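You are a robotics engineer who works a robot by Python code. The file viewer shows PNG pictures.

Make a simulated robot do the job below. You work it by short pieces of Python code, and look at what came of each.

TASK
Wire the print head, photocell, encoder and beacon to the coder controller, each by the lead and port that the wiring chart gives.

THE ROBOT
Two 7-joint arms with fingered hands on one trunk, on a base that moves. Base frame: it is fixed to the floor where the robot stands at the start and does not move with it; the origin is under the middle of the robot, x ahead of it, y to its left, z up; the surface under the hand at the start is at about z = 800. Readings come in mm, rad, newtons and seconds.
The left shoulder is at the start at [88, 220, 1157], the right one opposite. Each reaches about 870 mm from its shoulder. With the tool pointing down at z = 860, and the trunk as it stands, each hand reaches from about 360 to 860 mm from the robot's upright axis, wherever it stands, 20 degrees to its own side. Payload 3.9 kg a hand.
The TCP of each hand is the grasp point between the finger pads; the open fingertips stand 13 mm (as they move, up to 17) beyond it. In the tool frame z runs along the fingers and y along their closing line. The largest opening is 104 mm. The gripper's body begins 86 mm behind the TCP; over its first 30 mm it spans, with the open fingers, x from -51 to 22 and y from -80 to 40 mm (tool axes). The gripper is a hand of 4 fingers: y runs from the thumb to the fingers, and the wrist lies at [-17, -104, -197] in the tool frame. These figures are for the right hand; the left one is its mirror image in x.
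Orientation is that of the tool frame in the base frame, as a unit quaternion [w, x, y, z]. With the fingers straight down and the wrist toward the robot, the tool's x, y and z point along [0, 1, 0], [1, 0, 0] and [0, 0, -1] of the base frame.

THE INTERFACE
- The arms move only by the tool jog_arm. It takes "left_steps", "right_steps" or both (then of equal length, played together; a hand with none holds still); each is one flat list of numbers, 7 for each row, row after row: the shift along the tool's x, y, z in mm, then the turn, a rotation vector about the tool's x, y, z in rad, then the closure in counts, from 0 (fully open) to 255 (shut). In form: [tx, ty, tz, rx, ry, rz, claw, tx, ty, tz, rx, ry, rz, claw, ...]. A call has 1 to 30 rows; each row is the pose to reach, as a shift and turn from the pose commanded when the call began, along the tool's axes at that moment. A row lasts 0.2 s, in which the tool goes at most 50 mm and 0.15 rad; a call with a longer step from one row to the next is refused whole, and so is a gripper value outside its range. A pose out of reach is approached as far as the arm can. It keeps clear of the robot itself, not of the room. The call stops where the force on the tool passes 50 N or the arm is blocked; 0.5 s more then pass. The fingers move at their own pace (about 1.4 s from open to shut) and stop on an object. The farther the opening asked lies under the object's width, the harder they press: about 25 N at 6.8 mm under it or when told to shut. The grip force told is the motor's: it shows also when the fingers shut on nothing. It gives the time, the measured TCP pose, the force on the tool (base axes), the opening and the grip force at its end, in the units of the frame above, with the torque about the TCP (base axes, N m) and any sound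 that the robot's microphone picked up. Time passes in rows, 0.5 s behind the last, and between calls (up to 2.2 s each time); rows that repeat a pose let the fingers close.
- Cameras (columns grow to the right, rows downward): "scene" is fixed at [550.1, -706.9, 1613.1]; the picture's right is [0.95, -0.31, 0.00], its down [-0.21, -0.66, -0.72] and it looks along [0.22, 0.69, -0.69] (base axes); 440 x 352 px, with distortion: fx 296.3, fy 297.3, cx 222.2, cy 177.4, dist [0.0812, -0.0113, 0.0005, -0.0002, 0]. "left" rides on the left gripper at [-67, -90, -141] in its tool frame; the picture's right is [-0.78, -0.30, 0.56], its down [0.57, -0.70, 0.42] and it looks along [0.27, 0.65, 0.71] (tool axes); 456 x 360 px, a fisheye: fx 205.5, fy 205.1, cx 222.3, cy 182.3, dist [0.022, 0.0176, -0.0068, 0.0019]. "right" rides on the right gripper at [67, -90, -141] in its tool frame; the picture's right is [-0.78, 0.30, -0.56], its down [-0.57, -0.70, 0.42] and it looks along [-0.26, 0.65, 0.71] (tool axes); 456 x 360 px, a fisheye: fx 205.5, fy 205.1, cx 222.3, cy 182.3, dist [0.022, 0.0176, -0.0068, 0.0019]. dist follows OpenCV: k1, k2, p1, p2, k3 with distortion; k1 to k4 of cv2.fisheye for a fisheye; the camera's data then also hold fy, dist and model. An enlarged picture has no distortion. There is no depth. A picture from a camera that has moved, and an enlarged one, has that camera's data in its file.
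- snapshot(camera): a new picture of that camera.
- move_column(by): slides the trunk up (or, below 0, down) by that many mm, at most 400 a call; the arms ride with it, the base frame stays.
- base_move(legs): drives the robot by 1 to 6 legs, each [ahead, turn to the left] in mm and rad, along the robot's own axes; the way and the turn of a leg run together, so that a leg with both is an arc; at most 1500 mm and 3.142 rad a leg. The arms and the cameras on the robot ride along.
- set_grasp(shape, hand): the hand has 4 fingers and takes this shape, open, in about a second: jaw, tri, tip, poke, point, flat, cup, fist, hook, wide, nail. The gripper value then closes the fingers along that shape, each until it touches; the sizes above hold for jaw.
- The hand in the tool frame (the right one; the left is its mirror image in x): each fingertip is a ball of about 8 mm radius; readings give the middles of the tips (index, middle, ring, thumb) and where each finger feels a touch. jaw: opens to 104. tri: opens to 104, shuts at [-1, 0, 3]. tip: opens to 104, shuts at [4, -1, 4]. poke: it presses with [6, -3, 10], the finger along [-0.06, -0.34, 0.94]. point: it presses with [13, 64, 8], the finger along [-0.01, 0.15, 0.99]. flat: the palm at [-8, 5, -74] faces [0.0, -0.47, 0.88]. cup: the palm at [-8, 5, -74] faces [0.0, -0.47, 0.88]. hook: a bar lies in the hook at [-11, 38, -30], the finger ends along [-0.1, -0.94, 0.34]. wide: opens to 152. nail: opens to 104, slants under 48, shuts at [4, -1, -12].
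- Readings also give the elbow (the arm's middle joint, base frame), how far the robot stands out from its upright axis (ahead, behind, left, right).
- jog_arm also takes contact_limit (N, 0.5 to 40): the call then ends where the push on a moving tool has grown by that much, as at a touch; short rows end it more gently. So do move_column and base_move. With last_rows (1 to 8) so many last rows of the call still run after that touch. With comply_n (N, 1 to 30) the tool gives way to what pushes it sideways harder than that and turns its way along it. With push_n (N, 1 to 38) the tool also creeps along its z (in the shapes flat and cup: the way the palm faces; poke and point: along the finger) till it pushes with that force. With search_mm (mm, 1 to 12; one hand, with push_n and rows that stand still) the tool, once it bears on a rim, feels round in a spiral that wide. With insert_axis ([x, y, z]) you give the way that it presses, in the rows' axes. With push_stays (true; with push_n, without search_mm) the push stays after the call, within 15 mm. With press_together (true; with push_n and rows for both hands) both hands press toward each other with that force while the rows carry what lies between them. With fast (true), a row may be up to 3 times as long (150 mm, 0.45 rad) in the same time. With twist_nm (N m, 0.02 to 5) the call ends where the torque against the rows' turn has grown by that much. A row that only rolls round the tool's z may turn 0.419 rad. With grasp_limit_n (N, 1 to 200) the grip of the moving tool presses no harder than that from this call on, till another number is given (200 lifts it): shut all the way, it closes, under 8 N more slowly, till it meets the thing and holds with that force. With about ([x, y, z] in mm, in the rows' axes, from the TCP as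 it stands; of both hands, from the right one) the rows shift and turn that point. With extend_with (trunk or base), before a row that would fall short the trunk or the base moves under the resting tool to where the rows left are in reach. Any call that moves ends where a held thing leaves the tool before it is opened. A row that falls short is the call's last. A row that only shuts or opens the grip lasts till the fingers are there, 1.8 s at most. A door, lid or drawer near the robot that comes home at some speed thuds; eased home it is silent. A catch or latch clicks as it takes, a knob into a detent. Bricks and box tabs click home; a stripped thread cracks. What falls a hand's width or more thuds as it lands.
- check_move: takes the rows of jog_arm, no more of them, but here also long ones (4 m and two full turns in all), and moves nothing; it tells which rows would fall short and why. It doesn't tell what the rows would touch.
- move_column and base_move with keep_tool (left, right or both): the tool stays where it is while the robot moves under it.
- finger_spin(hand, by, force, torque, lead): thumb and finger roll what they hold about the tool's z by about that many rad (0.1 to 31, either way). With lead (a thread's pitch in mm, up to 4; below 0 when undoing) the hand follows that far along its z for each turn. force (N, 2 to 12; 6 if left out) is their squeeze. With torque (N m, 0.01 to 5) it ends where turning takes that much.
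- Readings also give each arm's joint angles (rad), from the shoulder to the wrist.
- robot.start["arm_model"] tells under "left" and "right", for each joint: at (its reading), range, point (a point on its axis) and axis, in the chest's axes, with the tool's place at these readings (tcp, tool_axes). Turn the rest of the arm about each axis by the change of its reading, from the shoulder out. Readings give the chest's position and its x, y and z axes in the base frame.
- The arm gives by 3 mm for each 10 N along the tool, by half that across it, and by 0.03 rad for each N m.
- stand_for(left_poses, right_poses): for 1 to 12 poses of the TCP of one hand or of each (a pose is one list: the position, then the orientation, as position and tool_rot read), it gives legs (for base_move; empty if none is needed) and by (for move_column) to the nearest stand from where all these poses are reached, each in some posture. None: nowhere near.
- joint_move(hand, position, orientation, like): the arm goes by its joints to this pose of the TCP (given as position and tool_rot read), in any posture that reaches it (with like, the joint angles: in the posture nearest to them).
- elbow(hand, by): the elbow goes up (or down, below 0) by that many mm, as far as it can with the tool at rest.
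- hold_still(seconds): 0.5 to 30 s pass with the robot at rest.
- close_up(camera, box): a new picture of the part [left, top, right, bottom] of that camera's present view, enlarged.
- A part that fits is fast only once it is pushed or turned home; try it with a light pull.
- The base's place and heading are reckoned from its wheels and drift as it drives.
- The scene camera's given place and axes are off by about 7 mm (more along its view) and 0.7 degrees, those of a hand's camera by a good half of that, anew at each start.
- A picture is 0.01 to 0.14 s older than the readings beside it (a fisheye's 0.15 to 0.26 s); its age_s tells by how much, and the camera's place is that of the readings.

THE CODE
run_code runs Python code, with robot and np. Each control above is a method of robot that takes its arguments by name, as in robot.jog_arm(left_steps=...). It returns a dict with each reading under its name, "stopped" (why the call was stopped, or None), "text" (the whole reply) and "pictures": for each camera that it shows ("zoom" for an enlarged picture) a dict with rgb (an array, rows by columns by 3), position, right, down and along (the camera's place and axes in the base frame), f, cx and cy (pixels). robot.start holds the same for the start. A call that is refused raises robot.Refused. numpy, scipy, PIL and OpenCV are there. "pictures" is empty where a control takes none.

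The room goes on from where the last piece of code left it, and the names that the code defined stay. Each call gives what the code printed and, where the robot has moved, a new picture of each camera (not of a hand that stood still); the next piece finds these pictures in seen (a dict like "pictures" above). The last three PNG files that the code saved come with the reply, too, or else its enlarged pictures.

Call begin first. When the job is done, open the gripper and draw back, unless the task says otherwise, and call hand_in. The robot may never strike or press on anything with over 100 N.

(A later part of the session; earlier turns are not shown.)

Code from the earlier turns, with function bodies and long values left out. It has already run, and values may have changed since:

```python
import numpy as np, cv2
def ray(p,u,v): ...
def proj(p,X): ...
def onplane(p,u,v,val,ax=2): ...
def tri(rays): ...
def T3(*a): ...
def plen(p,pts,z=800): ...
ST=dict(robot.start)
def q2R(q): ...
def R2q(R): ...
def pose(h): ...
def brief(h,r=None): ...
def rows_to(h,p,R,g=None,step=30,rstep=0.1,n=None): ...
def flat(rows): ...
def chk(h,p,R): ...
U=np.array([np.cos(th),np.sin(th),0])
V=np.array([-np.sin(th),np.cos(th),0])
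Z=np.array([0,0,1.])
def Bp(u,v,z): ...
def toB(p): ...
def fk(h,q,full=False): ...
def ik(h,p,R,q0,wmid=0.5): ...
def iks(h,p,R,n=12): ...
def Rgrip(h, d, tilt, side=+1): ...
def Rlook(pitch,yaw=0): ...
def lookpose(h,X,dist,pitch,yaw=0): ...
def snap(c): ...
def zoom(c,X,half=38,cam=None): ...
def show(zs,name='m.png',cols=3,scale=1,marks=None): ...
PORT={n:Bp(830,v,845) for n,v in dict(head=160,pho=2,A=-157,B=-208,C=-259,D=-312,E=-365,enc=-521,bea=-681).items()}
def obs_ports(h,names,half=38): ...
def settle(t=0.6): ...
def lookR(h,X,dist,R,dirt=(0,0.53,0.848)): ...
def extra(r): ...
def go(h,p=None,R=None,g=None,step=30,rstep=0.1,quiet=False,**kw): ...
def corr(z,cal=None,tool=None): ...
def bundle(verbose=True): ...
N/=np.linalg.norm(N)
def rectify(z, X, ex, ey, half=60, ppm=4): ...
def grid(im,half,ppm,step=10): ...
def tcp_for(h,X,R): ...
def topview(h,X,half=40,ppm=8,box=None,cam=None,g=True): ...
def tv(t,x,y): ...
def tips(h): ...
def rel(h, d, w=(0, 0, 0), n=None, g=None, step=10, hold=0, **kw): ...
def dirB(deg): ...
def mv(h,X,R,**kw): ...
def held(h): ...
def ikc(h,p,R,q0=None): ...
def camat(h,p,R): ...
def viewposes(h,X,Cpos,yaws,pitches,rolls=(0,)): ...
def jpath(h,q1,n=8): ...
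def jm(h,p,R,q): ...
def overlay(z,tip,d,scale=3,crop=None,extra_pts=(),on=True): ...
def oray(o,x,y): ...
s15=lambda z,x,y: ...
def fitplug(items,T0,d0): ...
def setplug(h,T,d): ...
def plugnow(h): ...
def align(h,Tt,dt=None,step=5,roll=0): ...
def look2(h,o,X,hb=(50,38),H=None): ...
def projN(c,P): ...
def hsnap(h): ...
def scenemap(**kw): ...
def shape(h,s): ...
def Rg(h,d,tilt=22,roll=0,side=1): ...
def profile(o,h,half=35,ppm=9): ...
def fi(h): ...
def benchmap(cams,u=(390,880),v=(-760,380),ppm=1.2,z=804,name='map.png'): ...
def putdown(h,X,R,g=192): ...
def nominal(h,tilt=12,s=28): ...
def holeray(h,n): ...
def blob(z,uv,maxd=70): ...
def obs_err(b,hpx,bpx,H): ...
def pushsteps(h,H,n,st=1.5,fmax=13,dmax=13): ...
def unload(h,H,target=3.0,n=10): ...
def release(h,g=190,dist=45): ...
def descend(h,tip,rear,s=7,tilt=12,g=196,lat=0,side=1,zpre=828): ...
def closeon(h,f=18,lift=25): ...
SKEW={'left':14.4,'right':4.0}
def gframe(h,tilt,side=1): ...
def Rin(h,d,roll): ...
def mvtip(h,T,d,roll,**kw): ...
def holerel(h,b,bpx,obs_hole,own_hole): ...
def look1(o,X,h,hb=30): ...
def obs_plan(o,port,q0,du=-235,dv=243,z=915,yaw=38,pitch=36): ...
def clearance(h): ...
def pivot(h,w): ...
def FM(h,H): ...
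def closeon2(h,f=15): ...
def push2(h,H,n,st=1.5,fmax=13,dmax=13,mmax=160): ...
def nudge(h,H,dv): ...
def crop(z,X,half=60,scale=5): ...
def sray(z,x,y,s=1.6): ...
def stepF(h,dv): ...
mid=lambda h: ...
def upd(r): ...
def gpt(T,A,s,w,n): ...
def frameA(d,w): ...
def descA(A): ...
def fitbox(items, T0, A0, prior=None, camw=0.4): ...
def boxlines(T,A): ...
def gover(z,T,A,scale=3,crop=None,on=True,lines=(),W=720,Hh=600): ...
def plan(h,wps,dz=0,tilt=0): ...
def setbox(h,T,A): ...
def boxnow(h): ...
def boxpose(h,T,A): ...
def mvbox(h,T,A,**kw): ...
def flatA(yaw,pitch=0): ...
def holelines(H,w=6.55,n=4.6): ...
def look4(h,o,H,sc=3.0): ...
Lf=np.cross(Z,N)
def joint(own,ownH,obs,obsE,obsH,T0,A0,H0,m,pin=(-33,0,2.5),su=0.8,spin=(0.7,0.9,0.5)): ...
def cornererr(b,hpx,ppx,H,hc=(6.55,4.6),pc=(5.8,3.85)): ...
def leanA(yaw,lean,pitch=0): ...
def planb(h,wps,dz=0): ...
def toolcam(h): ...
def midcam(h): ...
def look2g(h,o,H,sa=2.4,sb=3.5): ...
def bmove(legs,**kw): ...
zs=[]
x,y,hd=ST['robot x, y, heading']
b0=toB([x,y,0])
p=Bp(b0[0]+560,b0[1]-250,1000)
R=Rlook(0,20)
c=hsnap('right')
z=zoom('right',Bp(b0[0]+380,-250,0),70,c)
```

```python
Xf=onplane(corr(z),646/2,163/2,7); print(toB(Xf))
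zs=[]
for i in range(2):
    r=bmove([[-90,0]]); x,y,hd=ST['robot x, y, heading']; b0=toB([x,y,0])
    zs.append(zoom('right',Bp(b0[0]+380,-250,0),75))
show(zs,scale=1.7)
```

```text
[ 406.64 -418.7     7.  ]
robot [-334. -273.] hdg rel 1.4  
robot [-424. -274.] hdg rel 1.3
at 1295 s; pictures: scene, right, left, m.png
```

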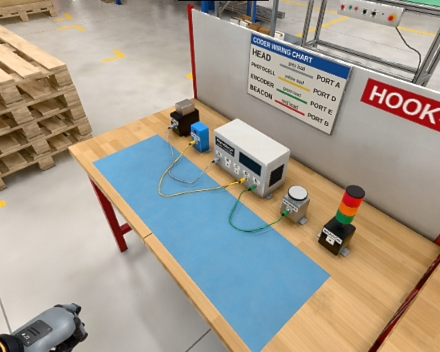

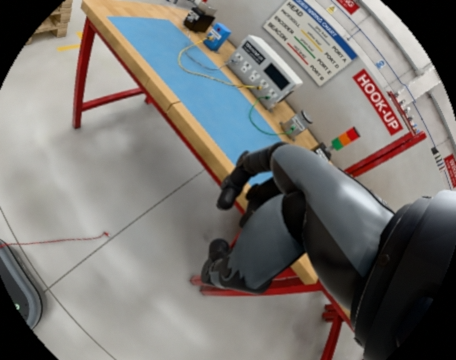

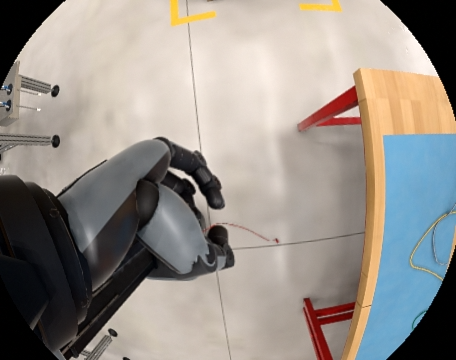

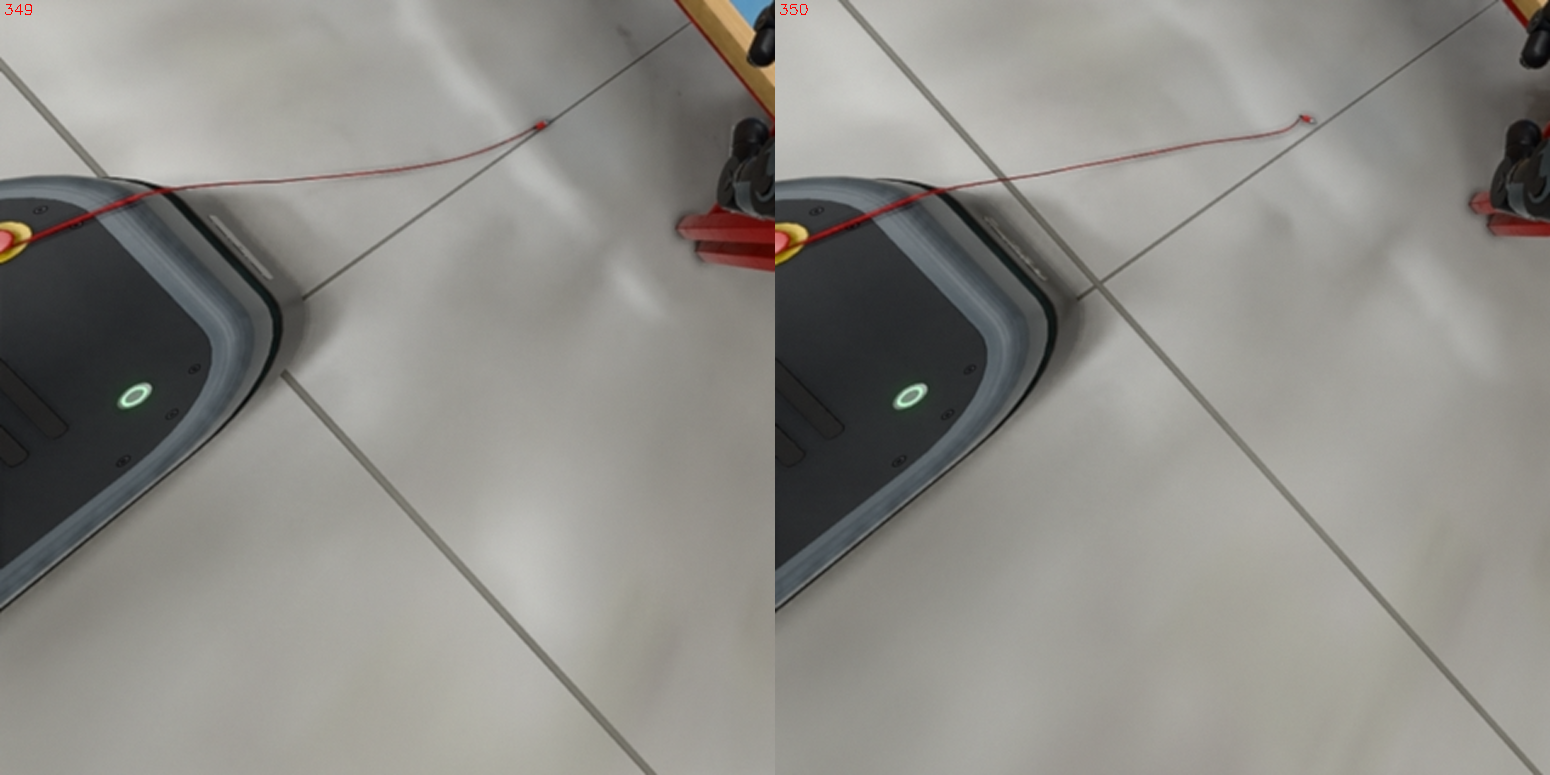

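```python
zr=zs[1]; Xf=onplane(corr(zr),(1307-775)/1.7,119/1.7,7); print('plug',toB(Xf), 'leg',toB(onplane(corr(zr),(1478-775)/1.7,205/1.7,0)))
t=topview('right',Xf,120,3); t2=topview('left',Xf,120,3); show([t,t2])
print(ST['chest position'],ST['trunk travel left (down, up)'],ST['stands out'])
```

```text
plug [ 259.32 -339.84    7.  ] leg [ 471.16 -871.38    0.  ]
[-286.1, -421.1, 1234.9] [-687.0, 253.0] [610.0, 240.0, 568.0, 436.0]
at 1295 s; pictures: m.png
```

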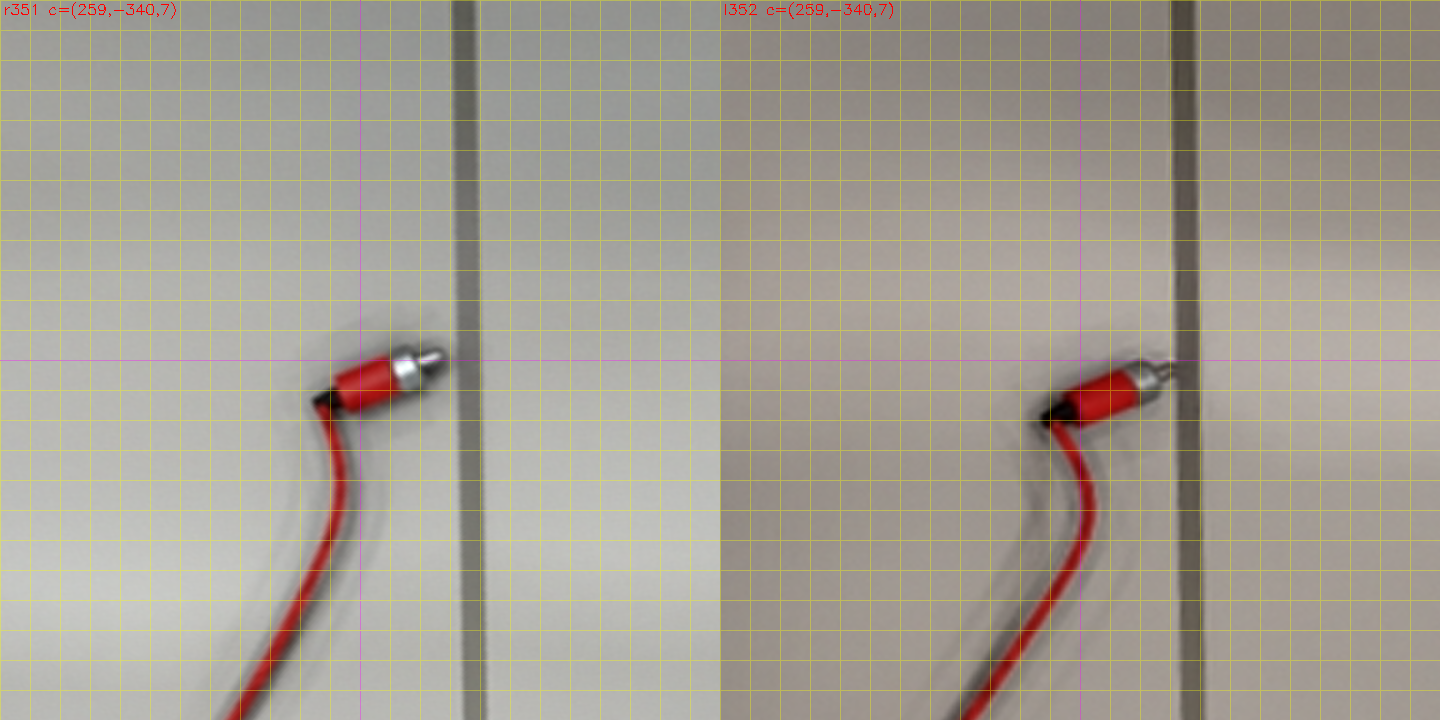

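```python
r=bmove([[100,0]])
r=upd(robot.move_column(by=-350)); print(r['stopped'],toB(pose('right')[0]),toB(pose('left')[0]))
r=upd(robot.move_column(by=-320)); print(r['stopped'],toB(pose('right')[0]),toB(pose('left')[0]),ST['chest position'],ST['trunk travel left (down, up)'])
SKEW['right']=3
Xf=Bp(253,-345,8)
for tilt in (0,8):
    R=Rg('right',dirB(112),tilt,0); print(ikc('right',tcp_for('right',Xf,R),R)); print(ikc('right',tcp_for('right',Xf+Z*90,R),R))
c=hsnap('right'); print(proj(c,Xf))
```

```text
robot [-321. -272.] hdg rel 1.7  
None [ 237.38 -519.41  650.1 ] [168.89 137.16 721.2 ]
None [ 237.05 -519.17  329.9 ] [168.61 137.28 401.2 ] [-190.6, -378.5, 564.5] [-17.0, 923.0]
q [ 0.24  0.21 -0.64  1.21  0.03 -0.64  0.45] err 0.0 margin 0.61 elbow [-150. -530.  292.]
q [ 0.28  0.41 -0.73  1.56  0.14 -0.89  0.57] err 0.0 margin 0.81 elbow [-140. -583.  309.]
q [ 0.23  0.18 -0.53  1.22  0.26 -0.64  0.25] err 0.0 margin 0.59 elbow [-152. -525.  291.]
q [ 0.23  0.34 -0.59  1.56  0.29 -0.87  0.4 ] err 0.0 margin 0.74 elbow [-153. -568.  299.]
[ 98.76 194.97]
at 1306 s; pictures: scene, right, left
```

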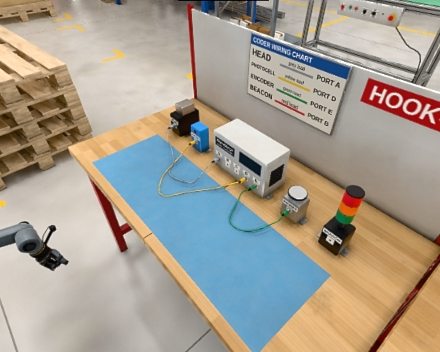

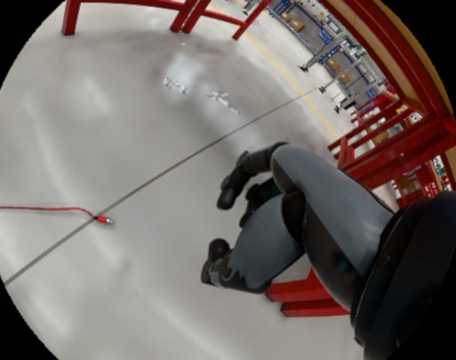

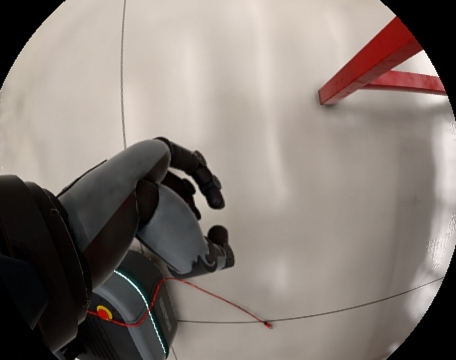

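```python
X=onplane(corr(c),104,220,7); print(toB(X))
t=topview('right',X,50,7); show([t])
for yaw in (-68,-55):
    for ro in (0,8):
        R=Rg('right',dirB(yaw),12,ro); print(yaw,ro); iks('right',tcp_for('right',X,R),R,10)
```

```text
[ 237.21 -396.48    7.  ]
-68 0
-68 8
-55 0
-55 8
at 1306 s; pictures: m.png
```

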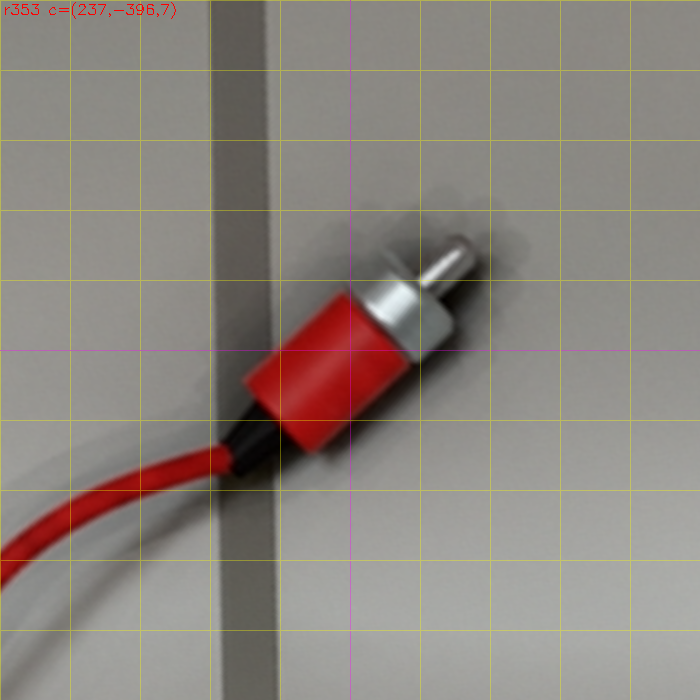

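```python
G=Bp(234,-392,7); R=Rg('right',dirB(133),4,0); print(ikc('right',tcp_for('right',G,R),R))
r=mv('right',G+Z*200,R,g=190,step=25,rstep=0.08)
r=mv('right',G+Z*70+dirB(-47)*35,R,step=15); settle()
t=topview('right',G,35,11); show([t])
```

```text
q [ 0.22  0.29 -0.44  1.3   0.69 -0.76 -0.42] err 0.0 margin 0.69 elbow [-154. -558.  296.]
right B [ 237.2  -392.91  194.  ] err 0.6 0.003 F [-0.67 -0.04 -1.  ] gap 26.4 grip 0.1 q [ 0.2   0.4  -0.33  1.89  0.64 -1.25 -0.14] elb [-156. -593.  306.]  
right B [ 259.45 -420.19   64.2 ] err 2.1 0.009 F [0.08 0.18 0.5 ] gap 26.4 grip 0.0 q [ 0.24  0.37 -0.37  1.47  0.74 -0.93 -0.38] elb [-145. -582.  305.]
at 1312 s; pictures: scene, right, m.png
```

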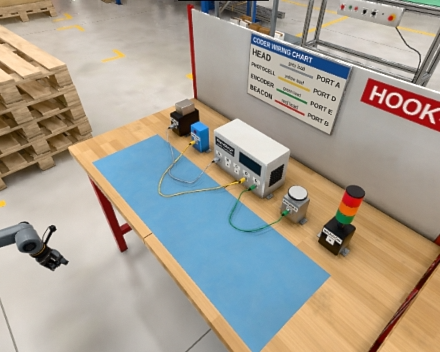

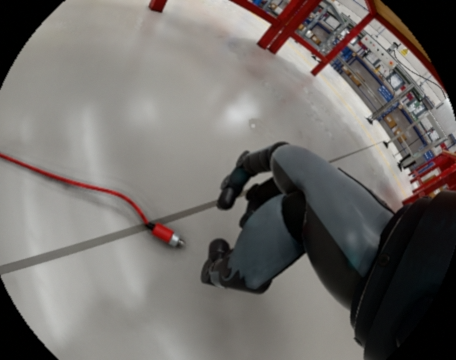

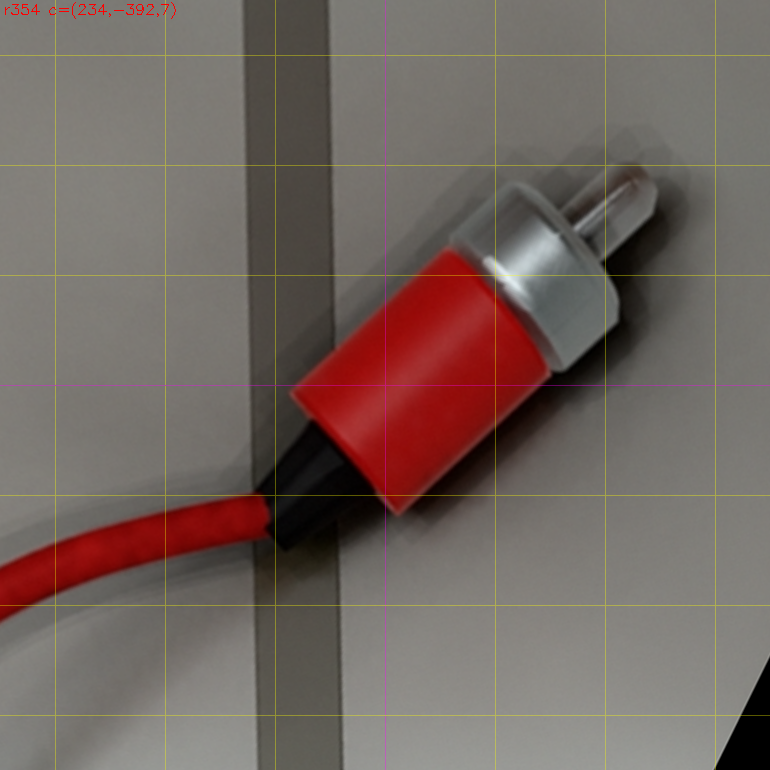

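```python
rear=tv(t,345,453); tip=tv(t,648,172); d=(tip-rear)/np.linalg.norm(tip-rear); G=rear+10*d; print(toB(G))
R=Rg('right',-d,4,0)
r=mv('right',G+Z*28,R,g=194,step=12); settle()
e=G-midcam('right'); e[2]=17-midcam('right')[2]; print(toB(e)); r=rel('right',e,step=4,contact_limit=4)
r=rel('right',-Z*14,step=0.8,contact_limit=2.2); settle(); print(toB(ST['right_mean force']),[toB(x) for x in tips('right')],toB(midcam('right')-G)); fi('right')
show([zoom('right',held('right'),45)],scale=1.6)
```

```text
[ 234.62 -395.7     7.  ]
right B [ 238.85 -395.15   21.6 ] err 2.2 0.002 F [-0.53 -0.21 -0.5 ] gap 25.6 grip 0.0 q [ 0.19  0.3  -0.41  1.41  0.66 -0.84 -0.39] elb [-160. -566.  295.]  
[ -0.84  -0.84 -17.48]
right B [ 237.33 -397.43    3.  ] F [-0.59  0.14 -0.3 ] gap 25.6 grip 0.0  
right B [ 238.85 -396.67   -2.9 ] F [-0.64 -0.49  0.4 ] gap 25.6 grip 0.2 stopped in row 12 (right hand): the force on the tool changed by as much as was asked; the commanded pose now lies on the row's line, as far along as the tool got ["stopped in row 12 (right hand): the force on the tool changed by as much as was asked; the commanded pose now lies on the row's line, as far along as the tool got"]
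[-0.02  0.03  0.34] [array([ 248.51, -378.09,   10.38]), array([ 223.7 , -410.64,    9.36])] [2.28 1.4  2.64]
   tips [9.1, 19.8, -12.0] [0.0, -20.1, -13.0] touch [None, None, None, [0.3, -22.6, -3.4]]
at 1320 s; pictures: scene, right, m.png
```

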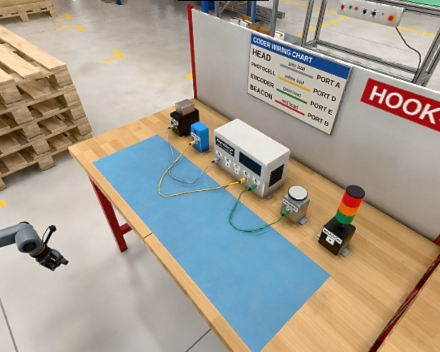

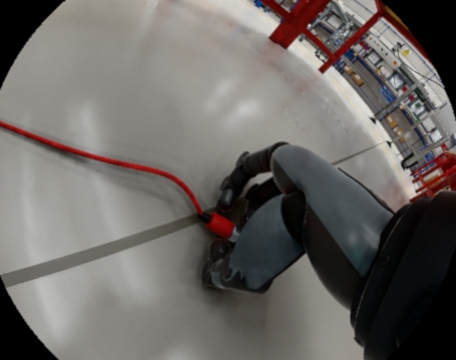

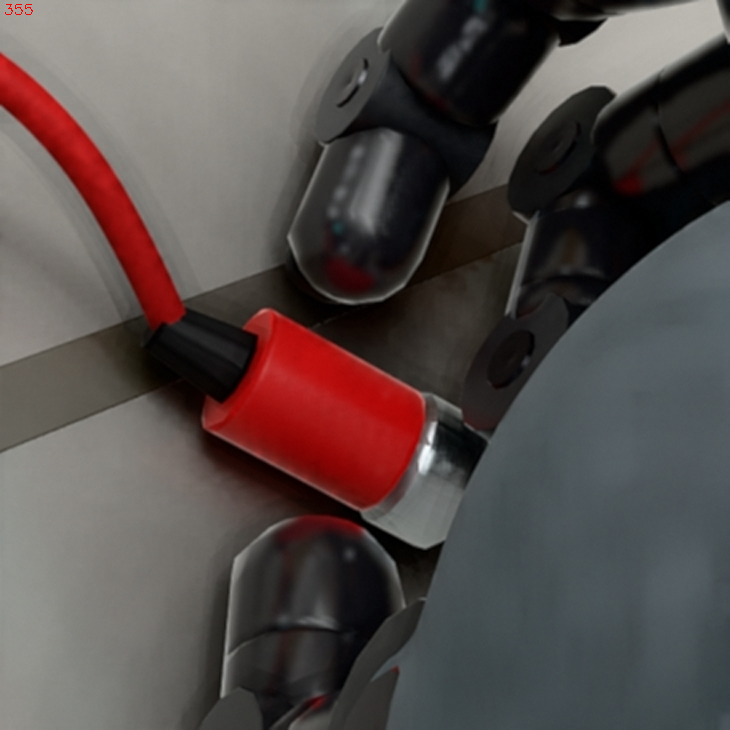

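```python
r=rel('right',-Z*0.6,n=1,hold=2); print(toB(ST['right_mean force']))
zs=closeon2('right',14); show(zs,scale=1.6)
```

```text
right B [ 238.86 -396.89   -3.1 ] F [ 0.25 -0.43  0.1 ] gap 25.5 grip 0.0  
[ 0.46 -0.58  0.8 ]
right B [ 238.77 -396.85   -3.3 ] F [-1.    0.21 -0.4 ] gap 8.8 grip 5.3  
   tips [8.4, 9.0, -12.1] [0.7, -15.9, -13.0] touch [[6.6, 3.9, -11.6], None, None, [0.7, -9.3, -13.3]]
right B [ 238.22 -396.62   -0.8 ] F [0.39 0.16 0.3 ] gap 8.7 grip 4.9  
right B [ 238.4 -396.7   13.1] F [-0.22 -0.77  0.  ] gap 8.7 grip 5.1  
right B [ 238.57 -396.55   13.2 ] F [-0.28  0.12 -0.4 ] gap 6.5 grip 9.7  
right B [ 238.48 -396.51   13.2 ] F [-0.16  0.39 -0.1 ] gap 6.5 grip 14.2  
   tips [8.0, 7.7, -12.5] [-0.8, -13.8, -14.4] touch [[7.3, 3.2, -12.0], None, None, [1.6, -9.2, -13.1]]
at 1328 s; pictures: scene, right, m.png
```

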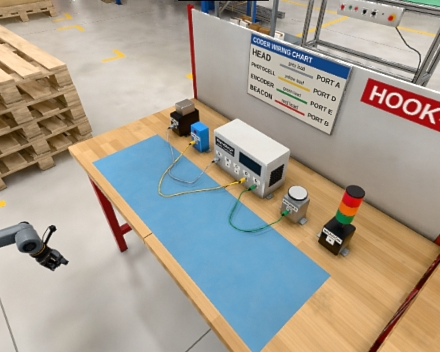

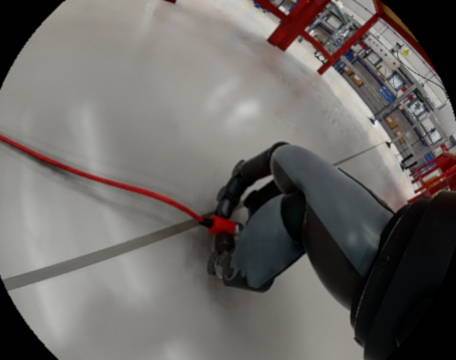

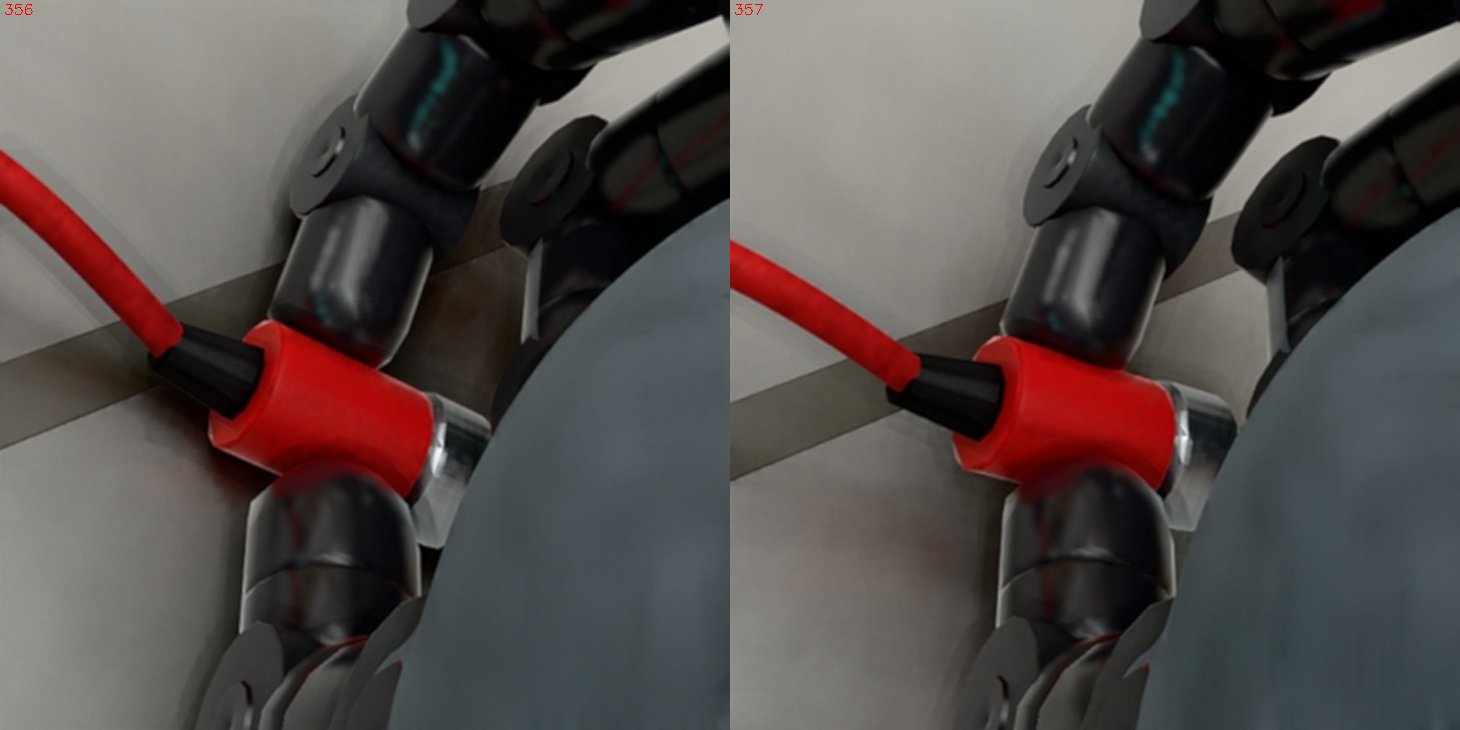

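```python
r=rel('right',Z*80,step=12)
r=upd(robot.move_column(by=300)); print(r['stopped'],toB(pose('right')[0]))
x,y,hd=ST['robot x, y, heading']; b0=toB([x,y,0]); print(b0)
for ah_,lat,yaw in [(430,-30,130),(400,-30,140),(380,0,150),(400,30,150)]:
    R=Rg('right',dirB(yaw),4,0); print(ah_,lat,yaw,ikc('right',tcp_for('right',Bp(b0[0]+ah_,b0[1]+lat,400),R),R))
```

```text
right B [ 237.56 -396.88   94.9 ] F [ 0.04  0.09 -0.9 ] gap 6.0 grip 13.8  
None [ 238.69 -396.28  394.9 ]
[-321.46 -272.28    0.  ]
430 -30 130 q [-0.03  0.49 -0.78  1.96  0.21 -0.9   0.29] err 0.0 margin 0.56 elbow [-233. -610.  597.]
400 -30 140 q [-0.08  0.52 -0.76  2.03  0.35 -0.91  0.06] err 0.0 margin 0.49 elbow [-247. -619.  601.]
380 0 150 q [-0.06  0.47 -0.8   2.02  0.43 -0.96 -0.12] err 0.0 margin 0.49 elbow [-242. -606.  595.]
400 30 150 q [ 0.05  0.42 -0.85  1.93  0.41 -0.96 -0.05] err 0.0 margin 0.58 elbow [-210. -590.  591.]
at 1334 s; pictures: scene, right, left
```

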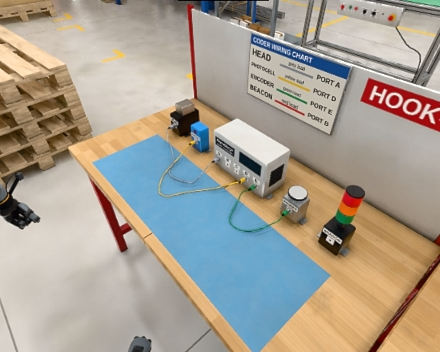

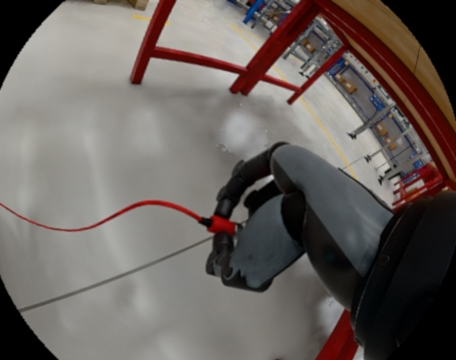

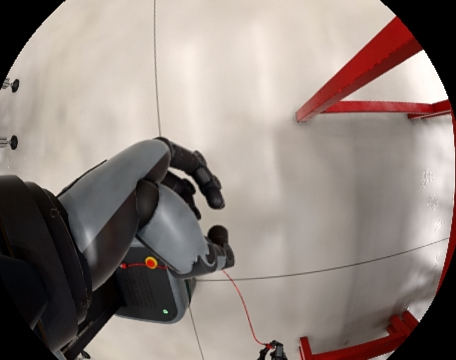

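```python
R=Rg('right',dirB(150),4,0)
r=mv('right',Bp(b0[0]+370,b0[1]+30,470),R,step=15)
r=upd(robot.move_column(by=330)); print(r['stopped'],toB(pose('right')[0]),toB(r['right_contact_force']))
zs=[zoom('left',Bp(b0[0]+180,b0[1]+70,300),55)]
for i in range(2):
    r=upd(robot.move_column(by=85,contact_limit=3)); print(r['stopped'],toB(pose('right')[0]),toB(r['right_contact_force']))
    zs.append(zoom('left',Bp(b0[0]+180,b0[1]+70,300),55))
    if r['stopped']: break
show(zs,scale=1.2)
```

```text
right B [  51.72 -243.35  457.4 ] err 0.9 0.009 F [ 0.37 -0.16  0.4 ] gap 6.5 grip 14.2 q [-0.12  0.29 -0.76  2.17  0.31 -1.21 -0.14] elb [-261. -554.  577.]  
None [  50.47 -242.71  786.9 ] [0.41 0.7  0.1 ]
None [  51.72 -242.59  870.3 ] [-0.6   0.37 -0.4 ]
None [  50.72 -243.14  957.5 ] [-0.09  0.04 -0.9 ]
at 1360 s; pictures: scene, right, left, m.png
```

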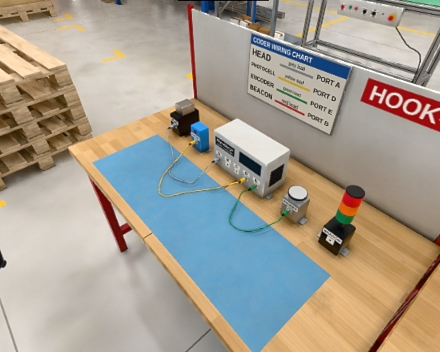

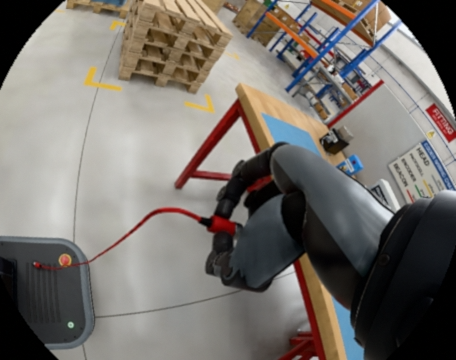

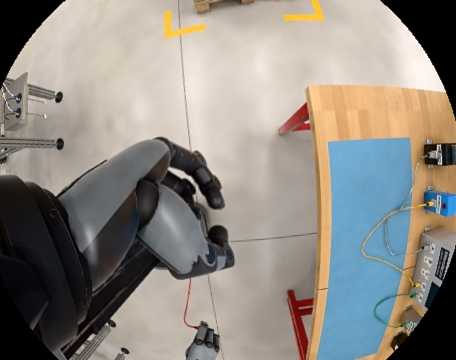

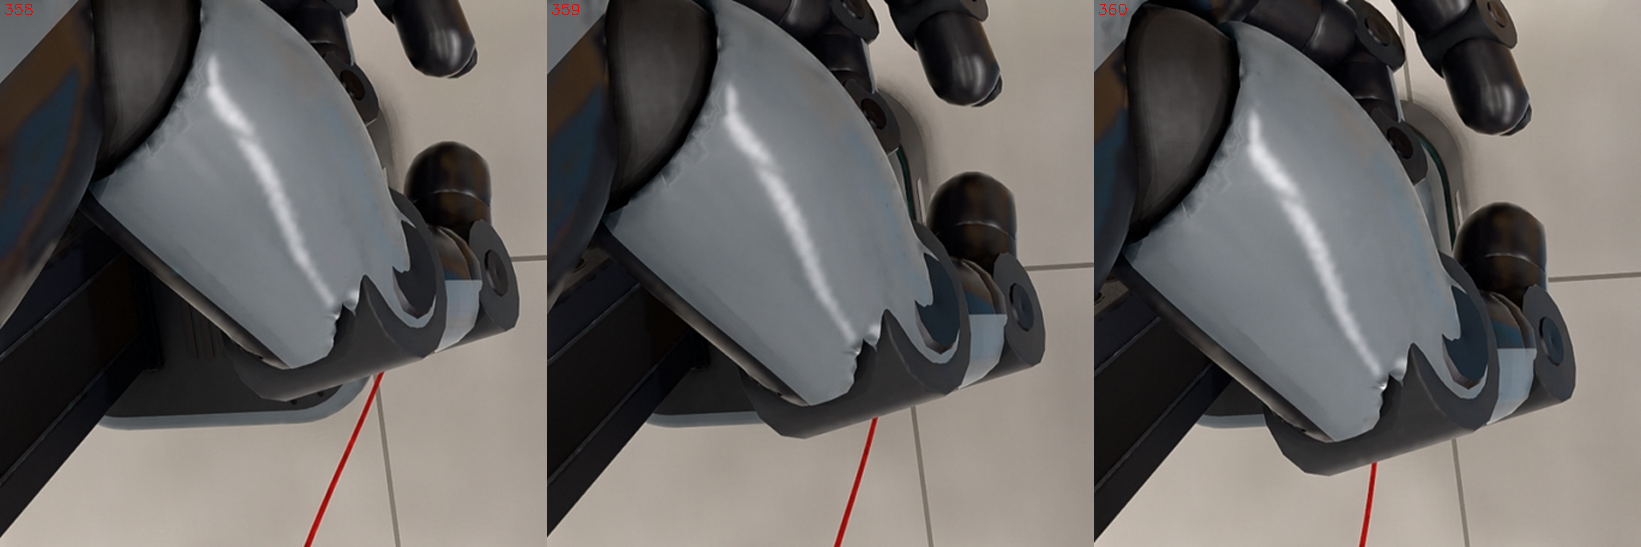

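```python
zs=[]
for i in range(3):
    r=rel('right',Z*40,step=2,contact_limit=3) if i else upd(robot.move_column(by=40,contact_limit=3))
    zs.append(zoom('right',Bp(b0[0]+230,b0[1]+60,260),45))
    if r['stopped']: break
print(toB(pose('right')[0]),ST['trunk travel left (down, up)']); show(zs,scale=1.2)
```

```text
right B [  49.55 -243.08 1036.7 ] F [-0.71 -0.13  0.  ] gap 6.7 grip 14.2  
right B [  50.85 -242.33 1075.7 ] F [ 0.21  0.24 -0.4 ] gap 6.7 grip 14.1  
[  50.85 -242.33 1075.7 ] [-857.0, 83.0]
at 1378 s; pictures: scene, right, left, m.png
```

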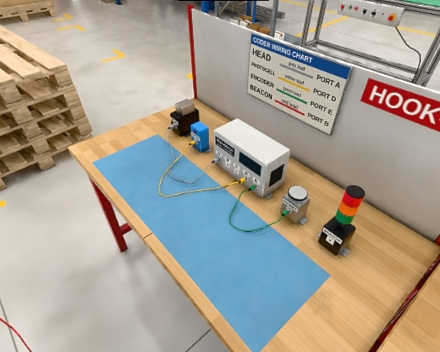

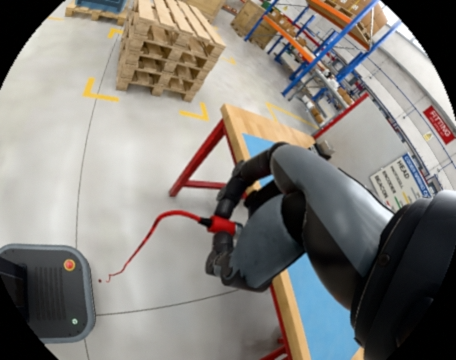

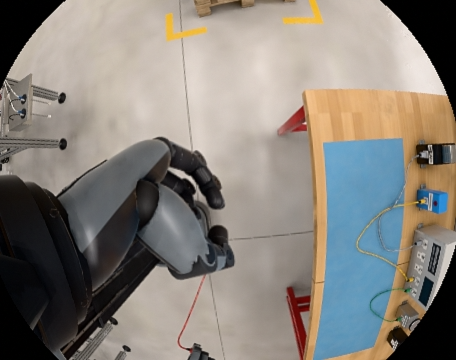

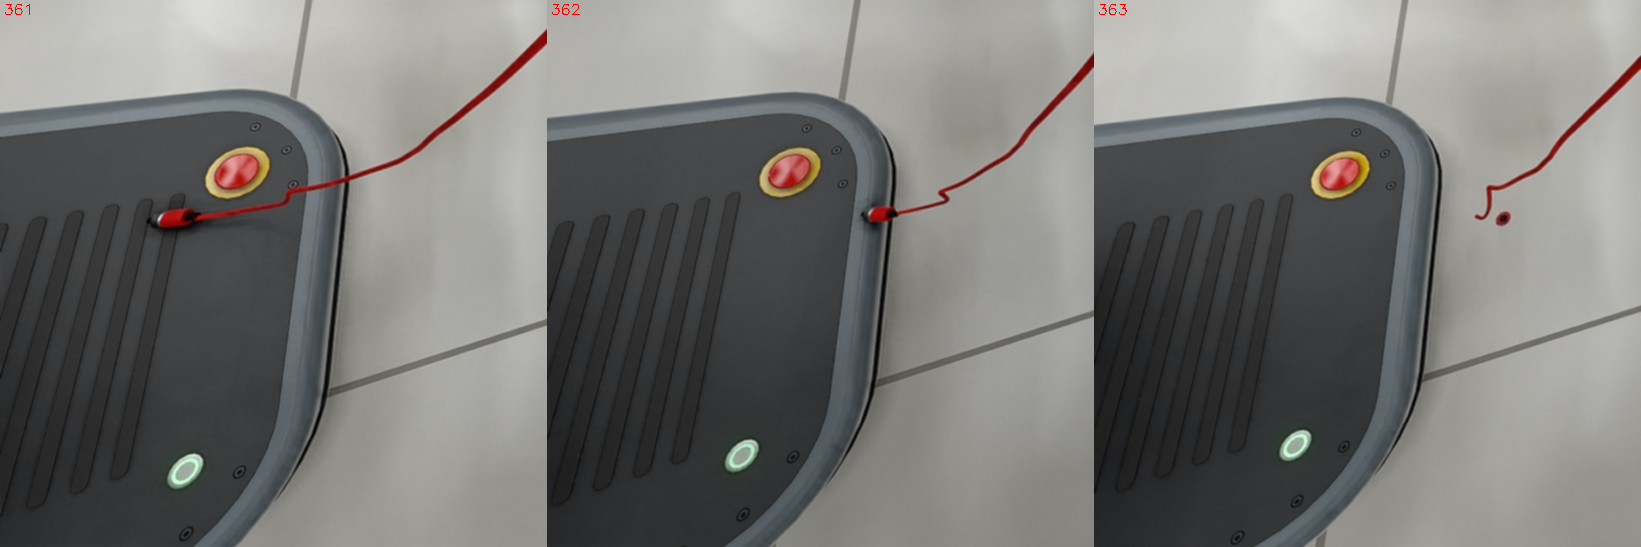

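```python
import contextlib
@contextlib.contextmanager
def atbase(u,v,hdg=0,cz=1215):
    sv=(ST['chest position'],ST['chest axes']); ST['chest position']=list(Bp(u,v,cz)); f=dirB(hdg); ST['chest axes']=[list(f),list(np.cross(Z,f)),list(Z)]
    try: yield
    finally: ST['chest position'],ST['chest axes']=sv
SKEW['right']=19
for bv in (-280,-350,-420):
  with atbase(185,bv):
    print('base v',bv)
    for n in ('B','bea'):
        R=Rg('right',N,14,43); q,e,m=ik('right',tcp_for('right',PORT[n]-N*20,R),R,np.array([1.3,1.1,-1.8,1.2,-1.2,1.05,-1])); print(' ins',n,q,'%.1f %.2f'%(e,m))
        print(' obs',end=' '); obs_plan('left',PORT[n],[0.3,0.8,-0.9,1.8,-0.4,-0.3,1.2],-235,243,925)
SKEW['right']=16
q=np.array(ST['right_joint angles'])
for X,yaw,ro,dz in [((470,-60,1200),130,-15,0),((520,-100,1400),110,-40,40),((540,-120,1665),100,-60,70)]:
    R=Rg('right',dirB(yaw),4,ro); q,e,m=ik('right',tcp_for('right',Bp(b0[0]+X[0],b0[1]+X[1],X[2]-dz),R),R,q); print(X,q,'%.1f %.2f'%(e,m))
```

```text
base v -280
 ins B [ 1.37  0.26 -1.58  0.68 -1.36  1.17 -0.53] 0.0 0.65
 obs tcp [765.06  -7.27 863.83] [ 0.08  1.13 -0.64  1.63 -0.03  0.31  0.96] e 0.0 m 0.88 [291.12 135.89]
 ins bea [ 1.11  1.09 -1.55  0.79 -1.14  1.17 -1.36] 0.0 0.76
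 obs tcp [ 768.26 -478.43  863.83] [ 0.67  0.22 -1.2   1.3  -0.62 -0.49  1.46] e 0.0 m 0.62 [290.51 135.01]
base v -350
 ins B [ 1.42 -0.1  -1.73  0.21 -1.14  1.21 -0.65] 0.0 0.17
 obs tcp [765.06  -7.27 863.83] [ 0.08  1.19 -0.62  1.48 -0.02  0.51  1.  ] e 0.0 m 1.04 [291.12 135.89]
 ins bea [ 1.1   1.07 -1.46  0.95 -1.28  1.17 -1.15] 0.0 0.84
 obs tcp [ 768.26 -478.43  863.83] [ 0.5   0.36 -1.07  1.49 -0.54 -0.42  1.24] e 0.0 m 0.76 [290.51 135.01]
base v -420
 ins B [ 1.49 -0.26 -2.57  0.15 -0.26  1.09 -0.63] 24.7 0.00
 obs tcp [765.06  -7.27 863.83] [ 0.13  1.2  -0.63  1.26 -0.03  0.71  1.04] e 0.0 m 1.22 [291.12 135.89]
 ins bea [ 1.2   1.01 -1.58  1.05 -1.26  1.11 -0.98] 0.0 0.89
 obs tcp [ 768.26 -478.43  863.83] [ 0.37  0.48 -0.95  1.64 -0.39 -0.34  1.03] e 0.0 m 0.88 [290.51 135.01]
(470, -60, 1200) [ 0.06  0.35 -0.46  2.46  0.23 -1.38  0.38] 0.0 0.06
(520, -100, 1400) [ 0.23  0.24 -0.37  2.51 -0.12 -1.32  0.61] 0.0 0.01
(540, -120, 1665) [ 0.88  0.25 -0.19  2.32 -0.18 -1.5   0.69] 0.0 0.19
at 1378 s; pictures: none, as the robot has not moved
```

```python
r=upd(robot.move_column(by=75))
for X,yaw,ro in [((480,-40,1260),130,-15),((560,-90,1430),110,-40),((560,-120,1675),100,-60)]:
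    R=Rg('right',dirB(yaw),4,ro); r=mv('right',Bp(b0[0]+X[0],b0[1]+X[1],X[2]),R,step=9,rstep=0.04)
    if not r['ok']: break
r=upd(robot.hold_still(seconds=15)); print(toB(held('right')),ST['right_grip_force'])
show([zoom('right',held('right'),45)],scale=1.2)
```

```text
right B [ 161.07 -311.87 1248.4 ] err 2.9 0.005 F [ 0.26  0.11 -0.4 ] gap 6.7 grip 13.7 q [ 0.04  0.25 -0.5   2.38  0.15 -1.36  0.33] elb [-206. -552. 1196.]  
right B [ 249.83 -364.71 1419.8 ] err 2.8 0.004 F [-0.17 -0.14 -0.6 ] gap 6.4 grip 14.0 q [ 0.31  0.23 -0.35  2.36 -0.1  -1.26  0.62] elb [-127. -542. 1218.]  
right B [ 249.16 -392.17 1668.6 ] err 2.2 0.007 F [0.6  0.39 0.  ] gap 6.3 grip 13.8 q [ 0.9   0.24 -0.18  2.25 -0.19 -1.46  0.68] elb [  13. -508. 1331.]  
[ 237.25 -390.54 1674.4 ] 13.6
at 1414 s; pictures: scene, right, left, m.png
```

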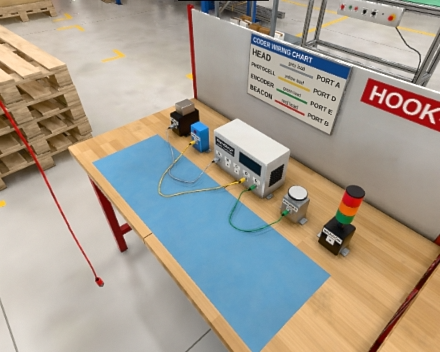

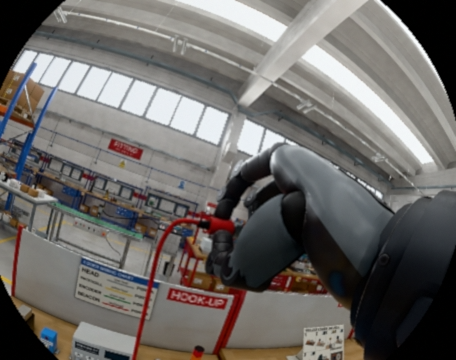

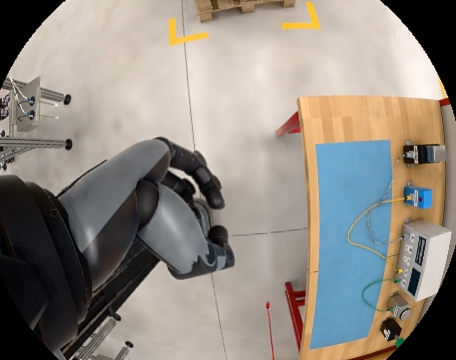

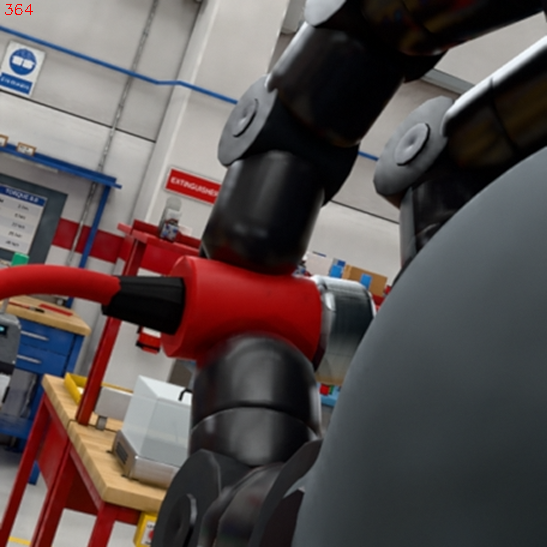

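```python
def redblob(z,near,maxd=25):
    im=z['rgb'].astype(int); m=(im[...,0]-np.maximum(im[...,1],im[...,2]))>60; ys,xs=np.nonzero(m); k=(np.hypot(xs-near[0],ys-near[1])<maxd); return xs[k],ys[k]
cs=seen['scene']; cl_=dict(seen['left']); cl_['cam']='left'; cl_['tool']=pose('left')
X,e=tri([ray(cs,100,283),ray(corr(cl_),268,304)]); print(toB(X),e)
print(ikc('left',pose('left')[0],pose('left')[1]),toB(pose('left')[0]))
```

```text
[ 238.38 -355.71  847.83] [0.54, 0.54]
q [ 0.71  1.9  -0.84  1.74 -1.24  1.26 -0.95] err 0.0 margin 0.66 elbow [-230.  227. 1572.] [ 168.46  136.15 1315.6 ]
at 1414 s; pictures: none, as the robot has not moved
```

```python
r=rel('right',Z*45+V*90-U*25,step=3.5); print(ST['right_joint angles'])
r=bmove([[340,-0.03]],contact_limit=6)
r=upd(robot.hold_still(seconds=8)); print(toB(held('right')))
zs=[]
for i in range(3):
    zs.append(zoom('scene',Bp(560,-290,860),50)); r=upd(robot.hold_still(seconds=0.5))
show(zs,scale=1.2)
```

```text
right B [ 223.78 -301.1  1713.3 ] F [ 0.47 -0.42 -1.1 ] gap 6.1 grip 14.0  
[1.162, 0.208, -0.368, 2.117, -0.284, -1.628, 0.836]
robot [  21. -269.] hdg rel -0.1  
[ 556.14 -308.83 1720.9 ]
at 1440 s; pictures: scene, right, left, m.png
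```

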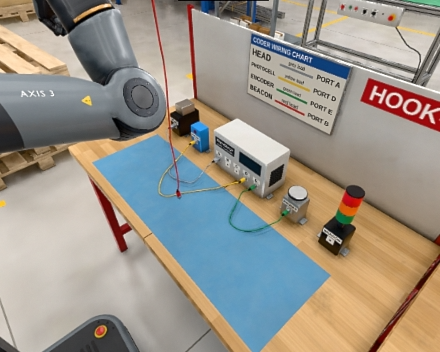

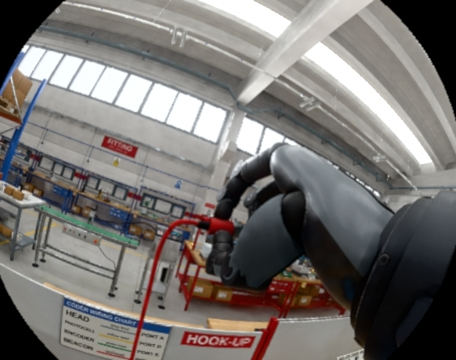

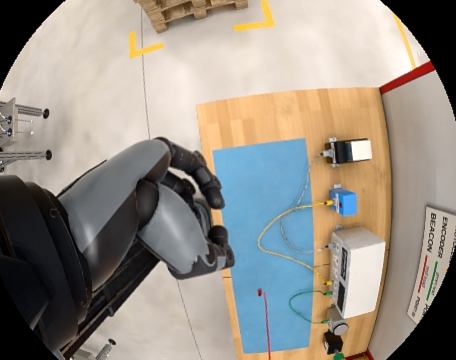

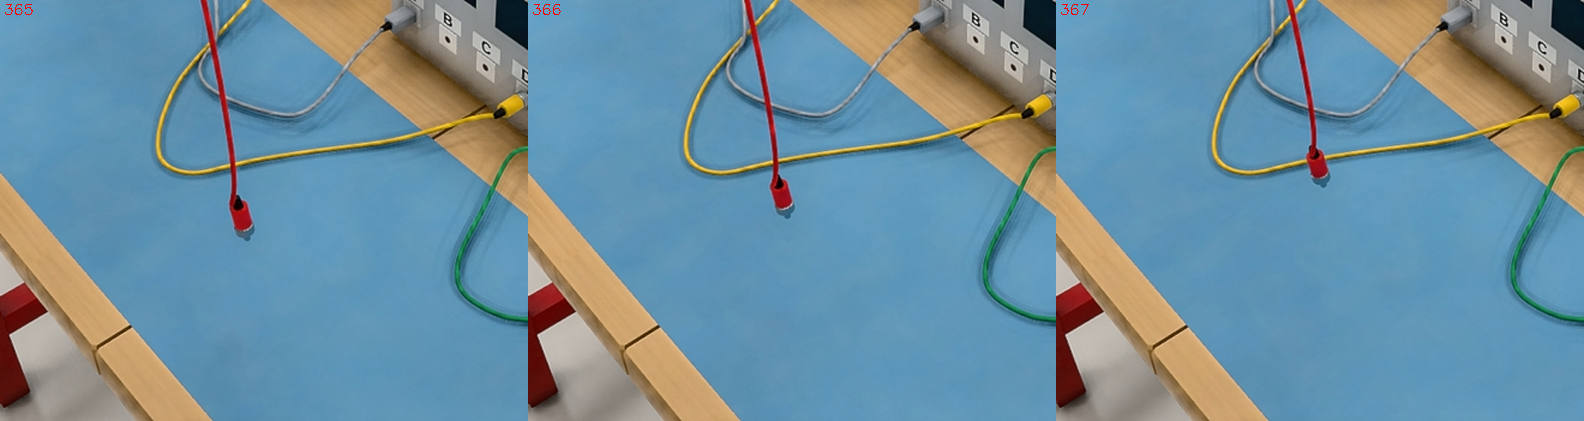

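```python
r=upd(robot.move_column(by=-85,contact_limit=5)); settle(1.0)
v=toB(held('right'))[1]; u=toB(held('right'))[0]
for i in range(3):
    r=rel('right',-V*60+U*8-Z*25,step=8); r=upd(robot.move_column(by=-60))
print(toB(held('right')),ST['right_joint angles'],ST['chest position'])
plan('right',[((590,-570,1270),105,-45),((600,-660,1150),110,-30),((605,-740,1030),115,-15),((610,-810,920),125,0),((610,-860,808),130,0)],tilt=4)
```

```text
right B [ 574.71 -370.78 1603.1 ] F [-0.42  1.05 -0.4 ] gap 6.9 grip 13.7  
right B [ 582.01 -430.16 1519.  ] F [ 0.12  0.28 -0.2 ] gap 6.9 grip 14.0  
right B [ 590.49 -491.35 1433.2 ] F [ 0.56  0.3  -0.3 ] gap 6.9 grip 14.0  
[ 579.6  -488.92 1379.41] [0.702, 0.354, 0.04, 2.354, 0.042, -1.347, 0.593] [123.8, -238.4, 1215.0]
(590, -570, 1270) 105 -45 [ 0.4   0.54  0.29  2.33  0.55 -1.29  0.44] 0.0 0.18 elb [ 234. -635. 1005.] wr [ 391. -626. 1318.]
(600, -660, 1150) 110 -30 [ 0.2   0.67  0.42  2.11  0.91 -1.25  0.16] 0.0 0.40 elb [ 175. -676. 1007.] wr [ 425. -726. 1249.]
(605, -740, 1030) 115 -15 [ 0.15  0.82  0.36  1.76  1.12 -1.22 -0.15] 0.0 0.75 elb [ 159. -707. 1033.] wr [ 465. -808. 1174.]
(610, -810, 920) 125 0 [ 0.34  1.05 -0.03  1.24  1.4  -1.15 -0.54] 0.0 0.86 elb [ 196. -735. 1094.] wr [ 519. -876. 1100.]
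(610, -860, 808) 130 0 [ 0.76  0.9  -0.25  0.36  1.58 -1.08 -1.22] 8.1 0.32 elb [ 292. -685. 1117.] wr [ 518. -925.  990.]
at 1462 s; pictures: scene, right, left
```

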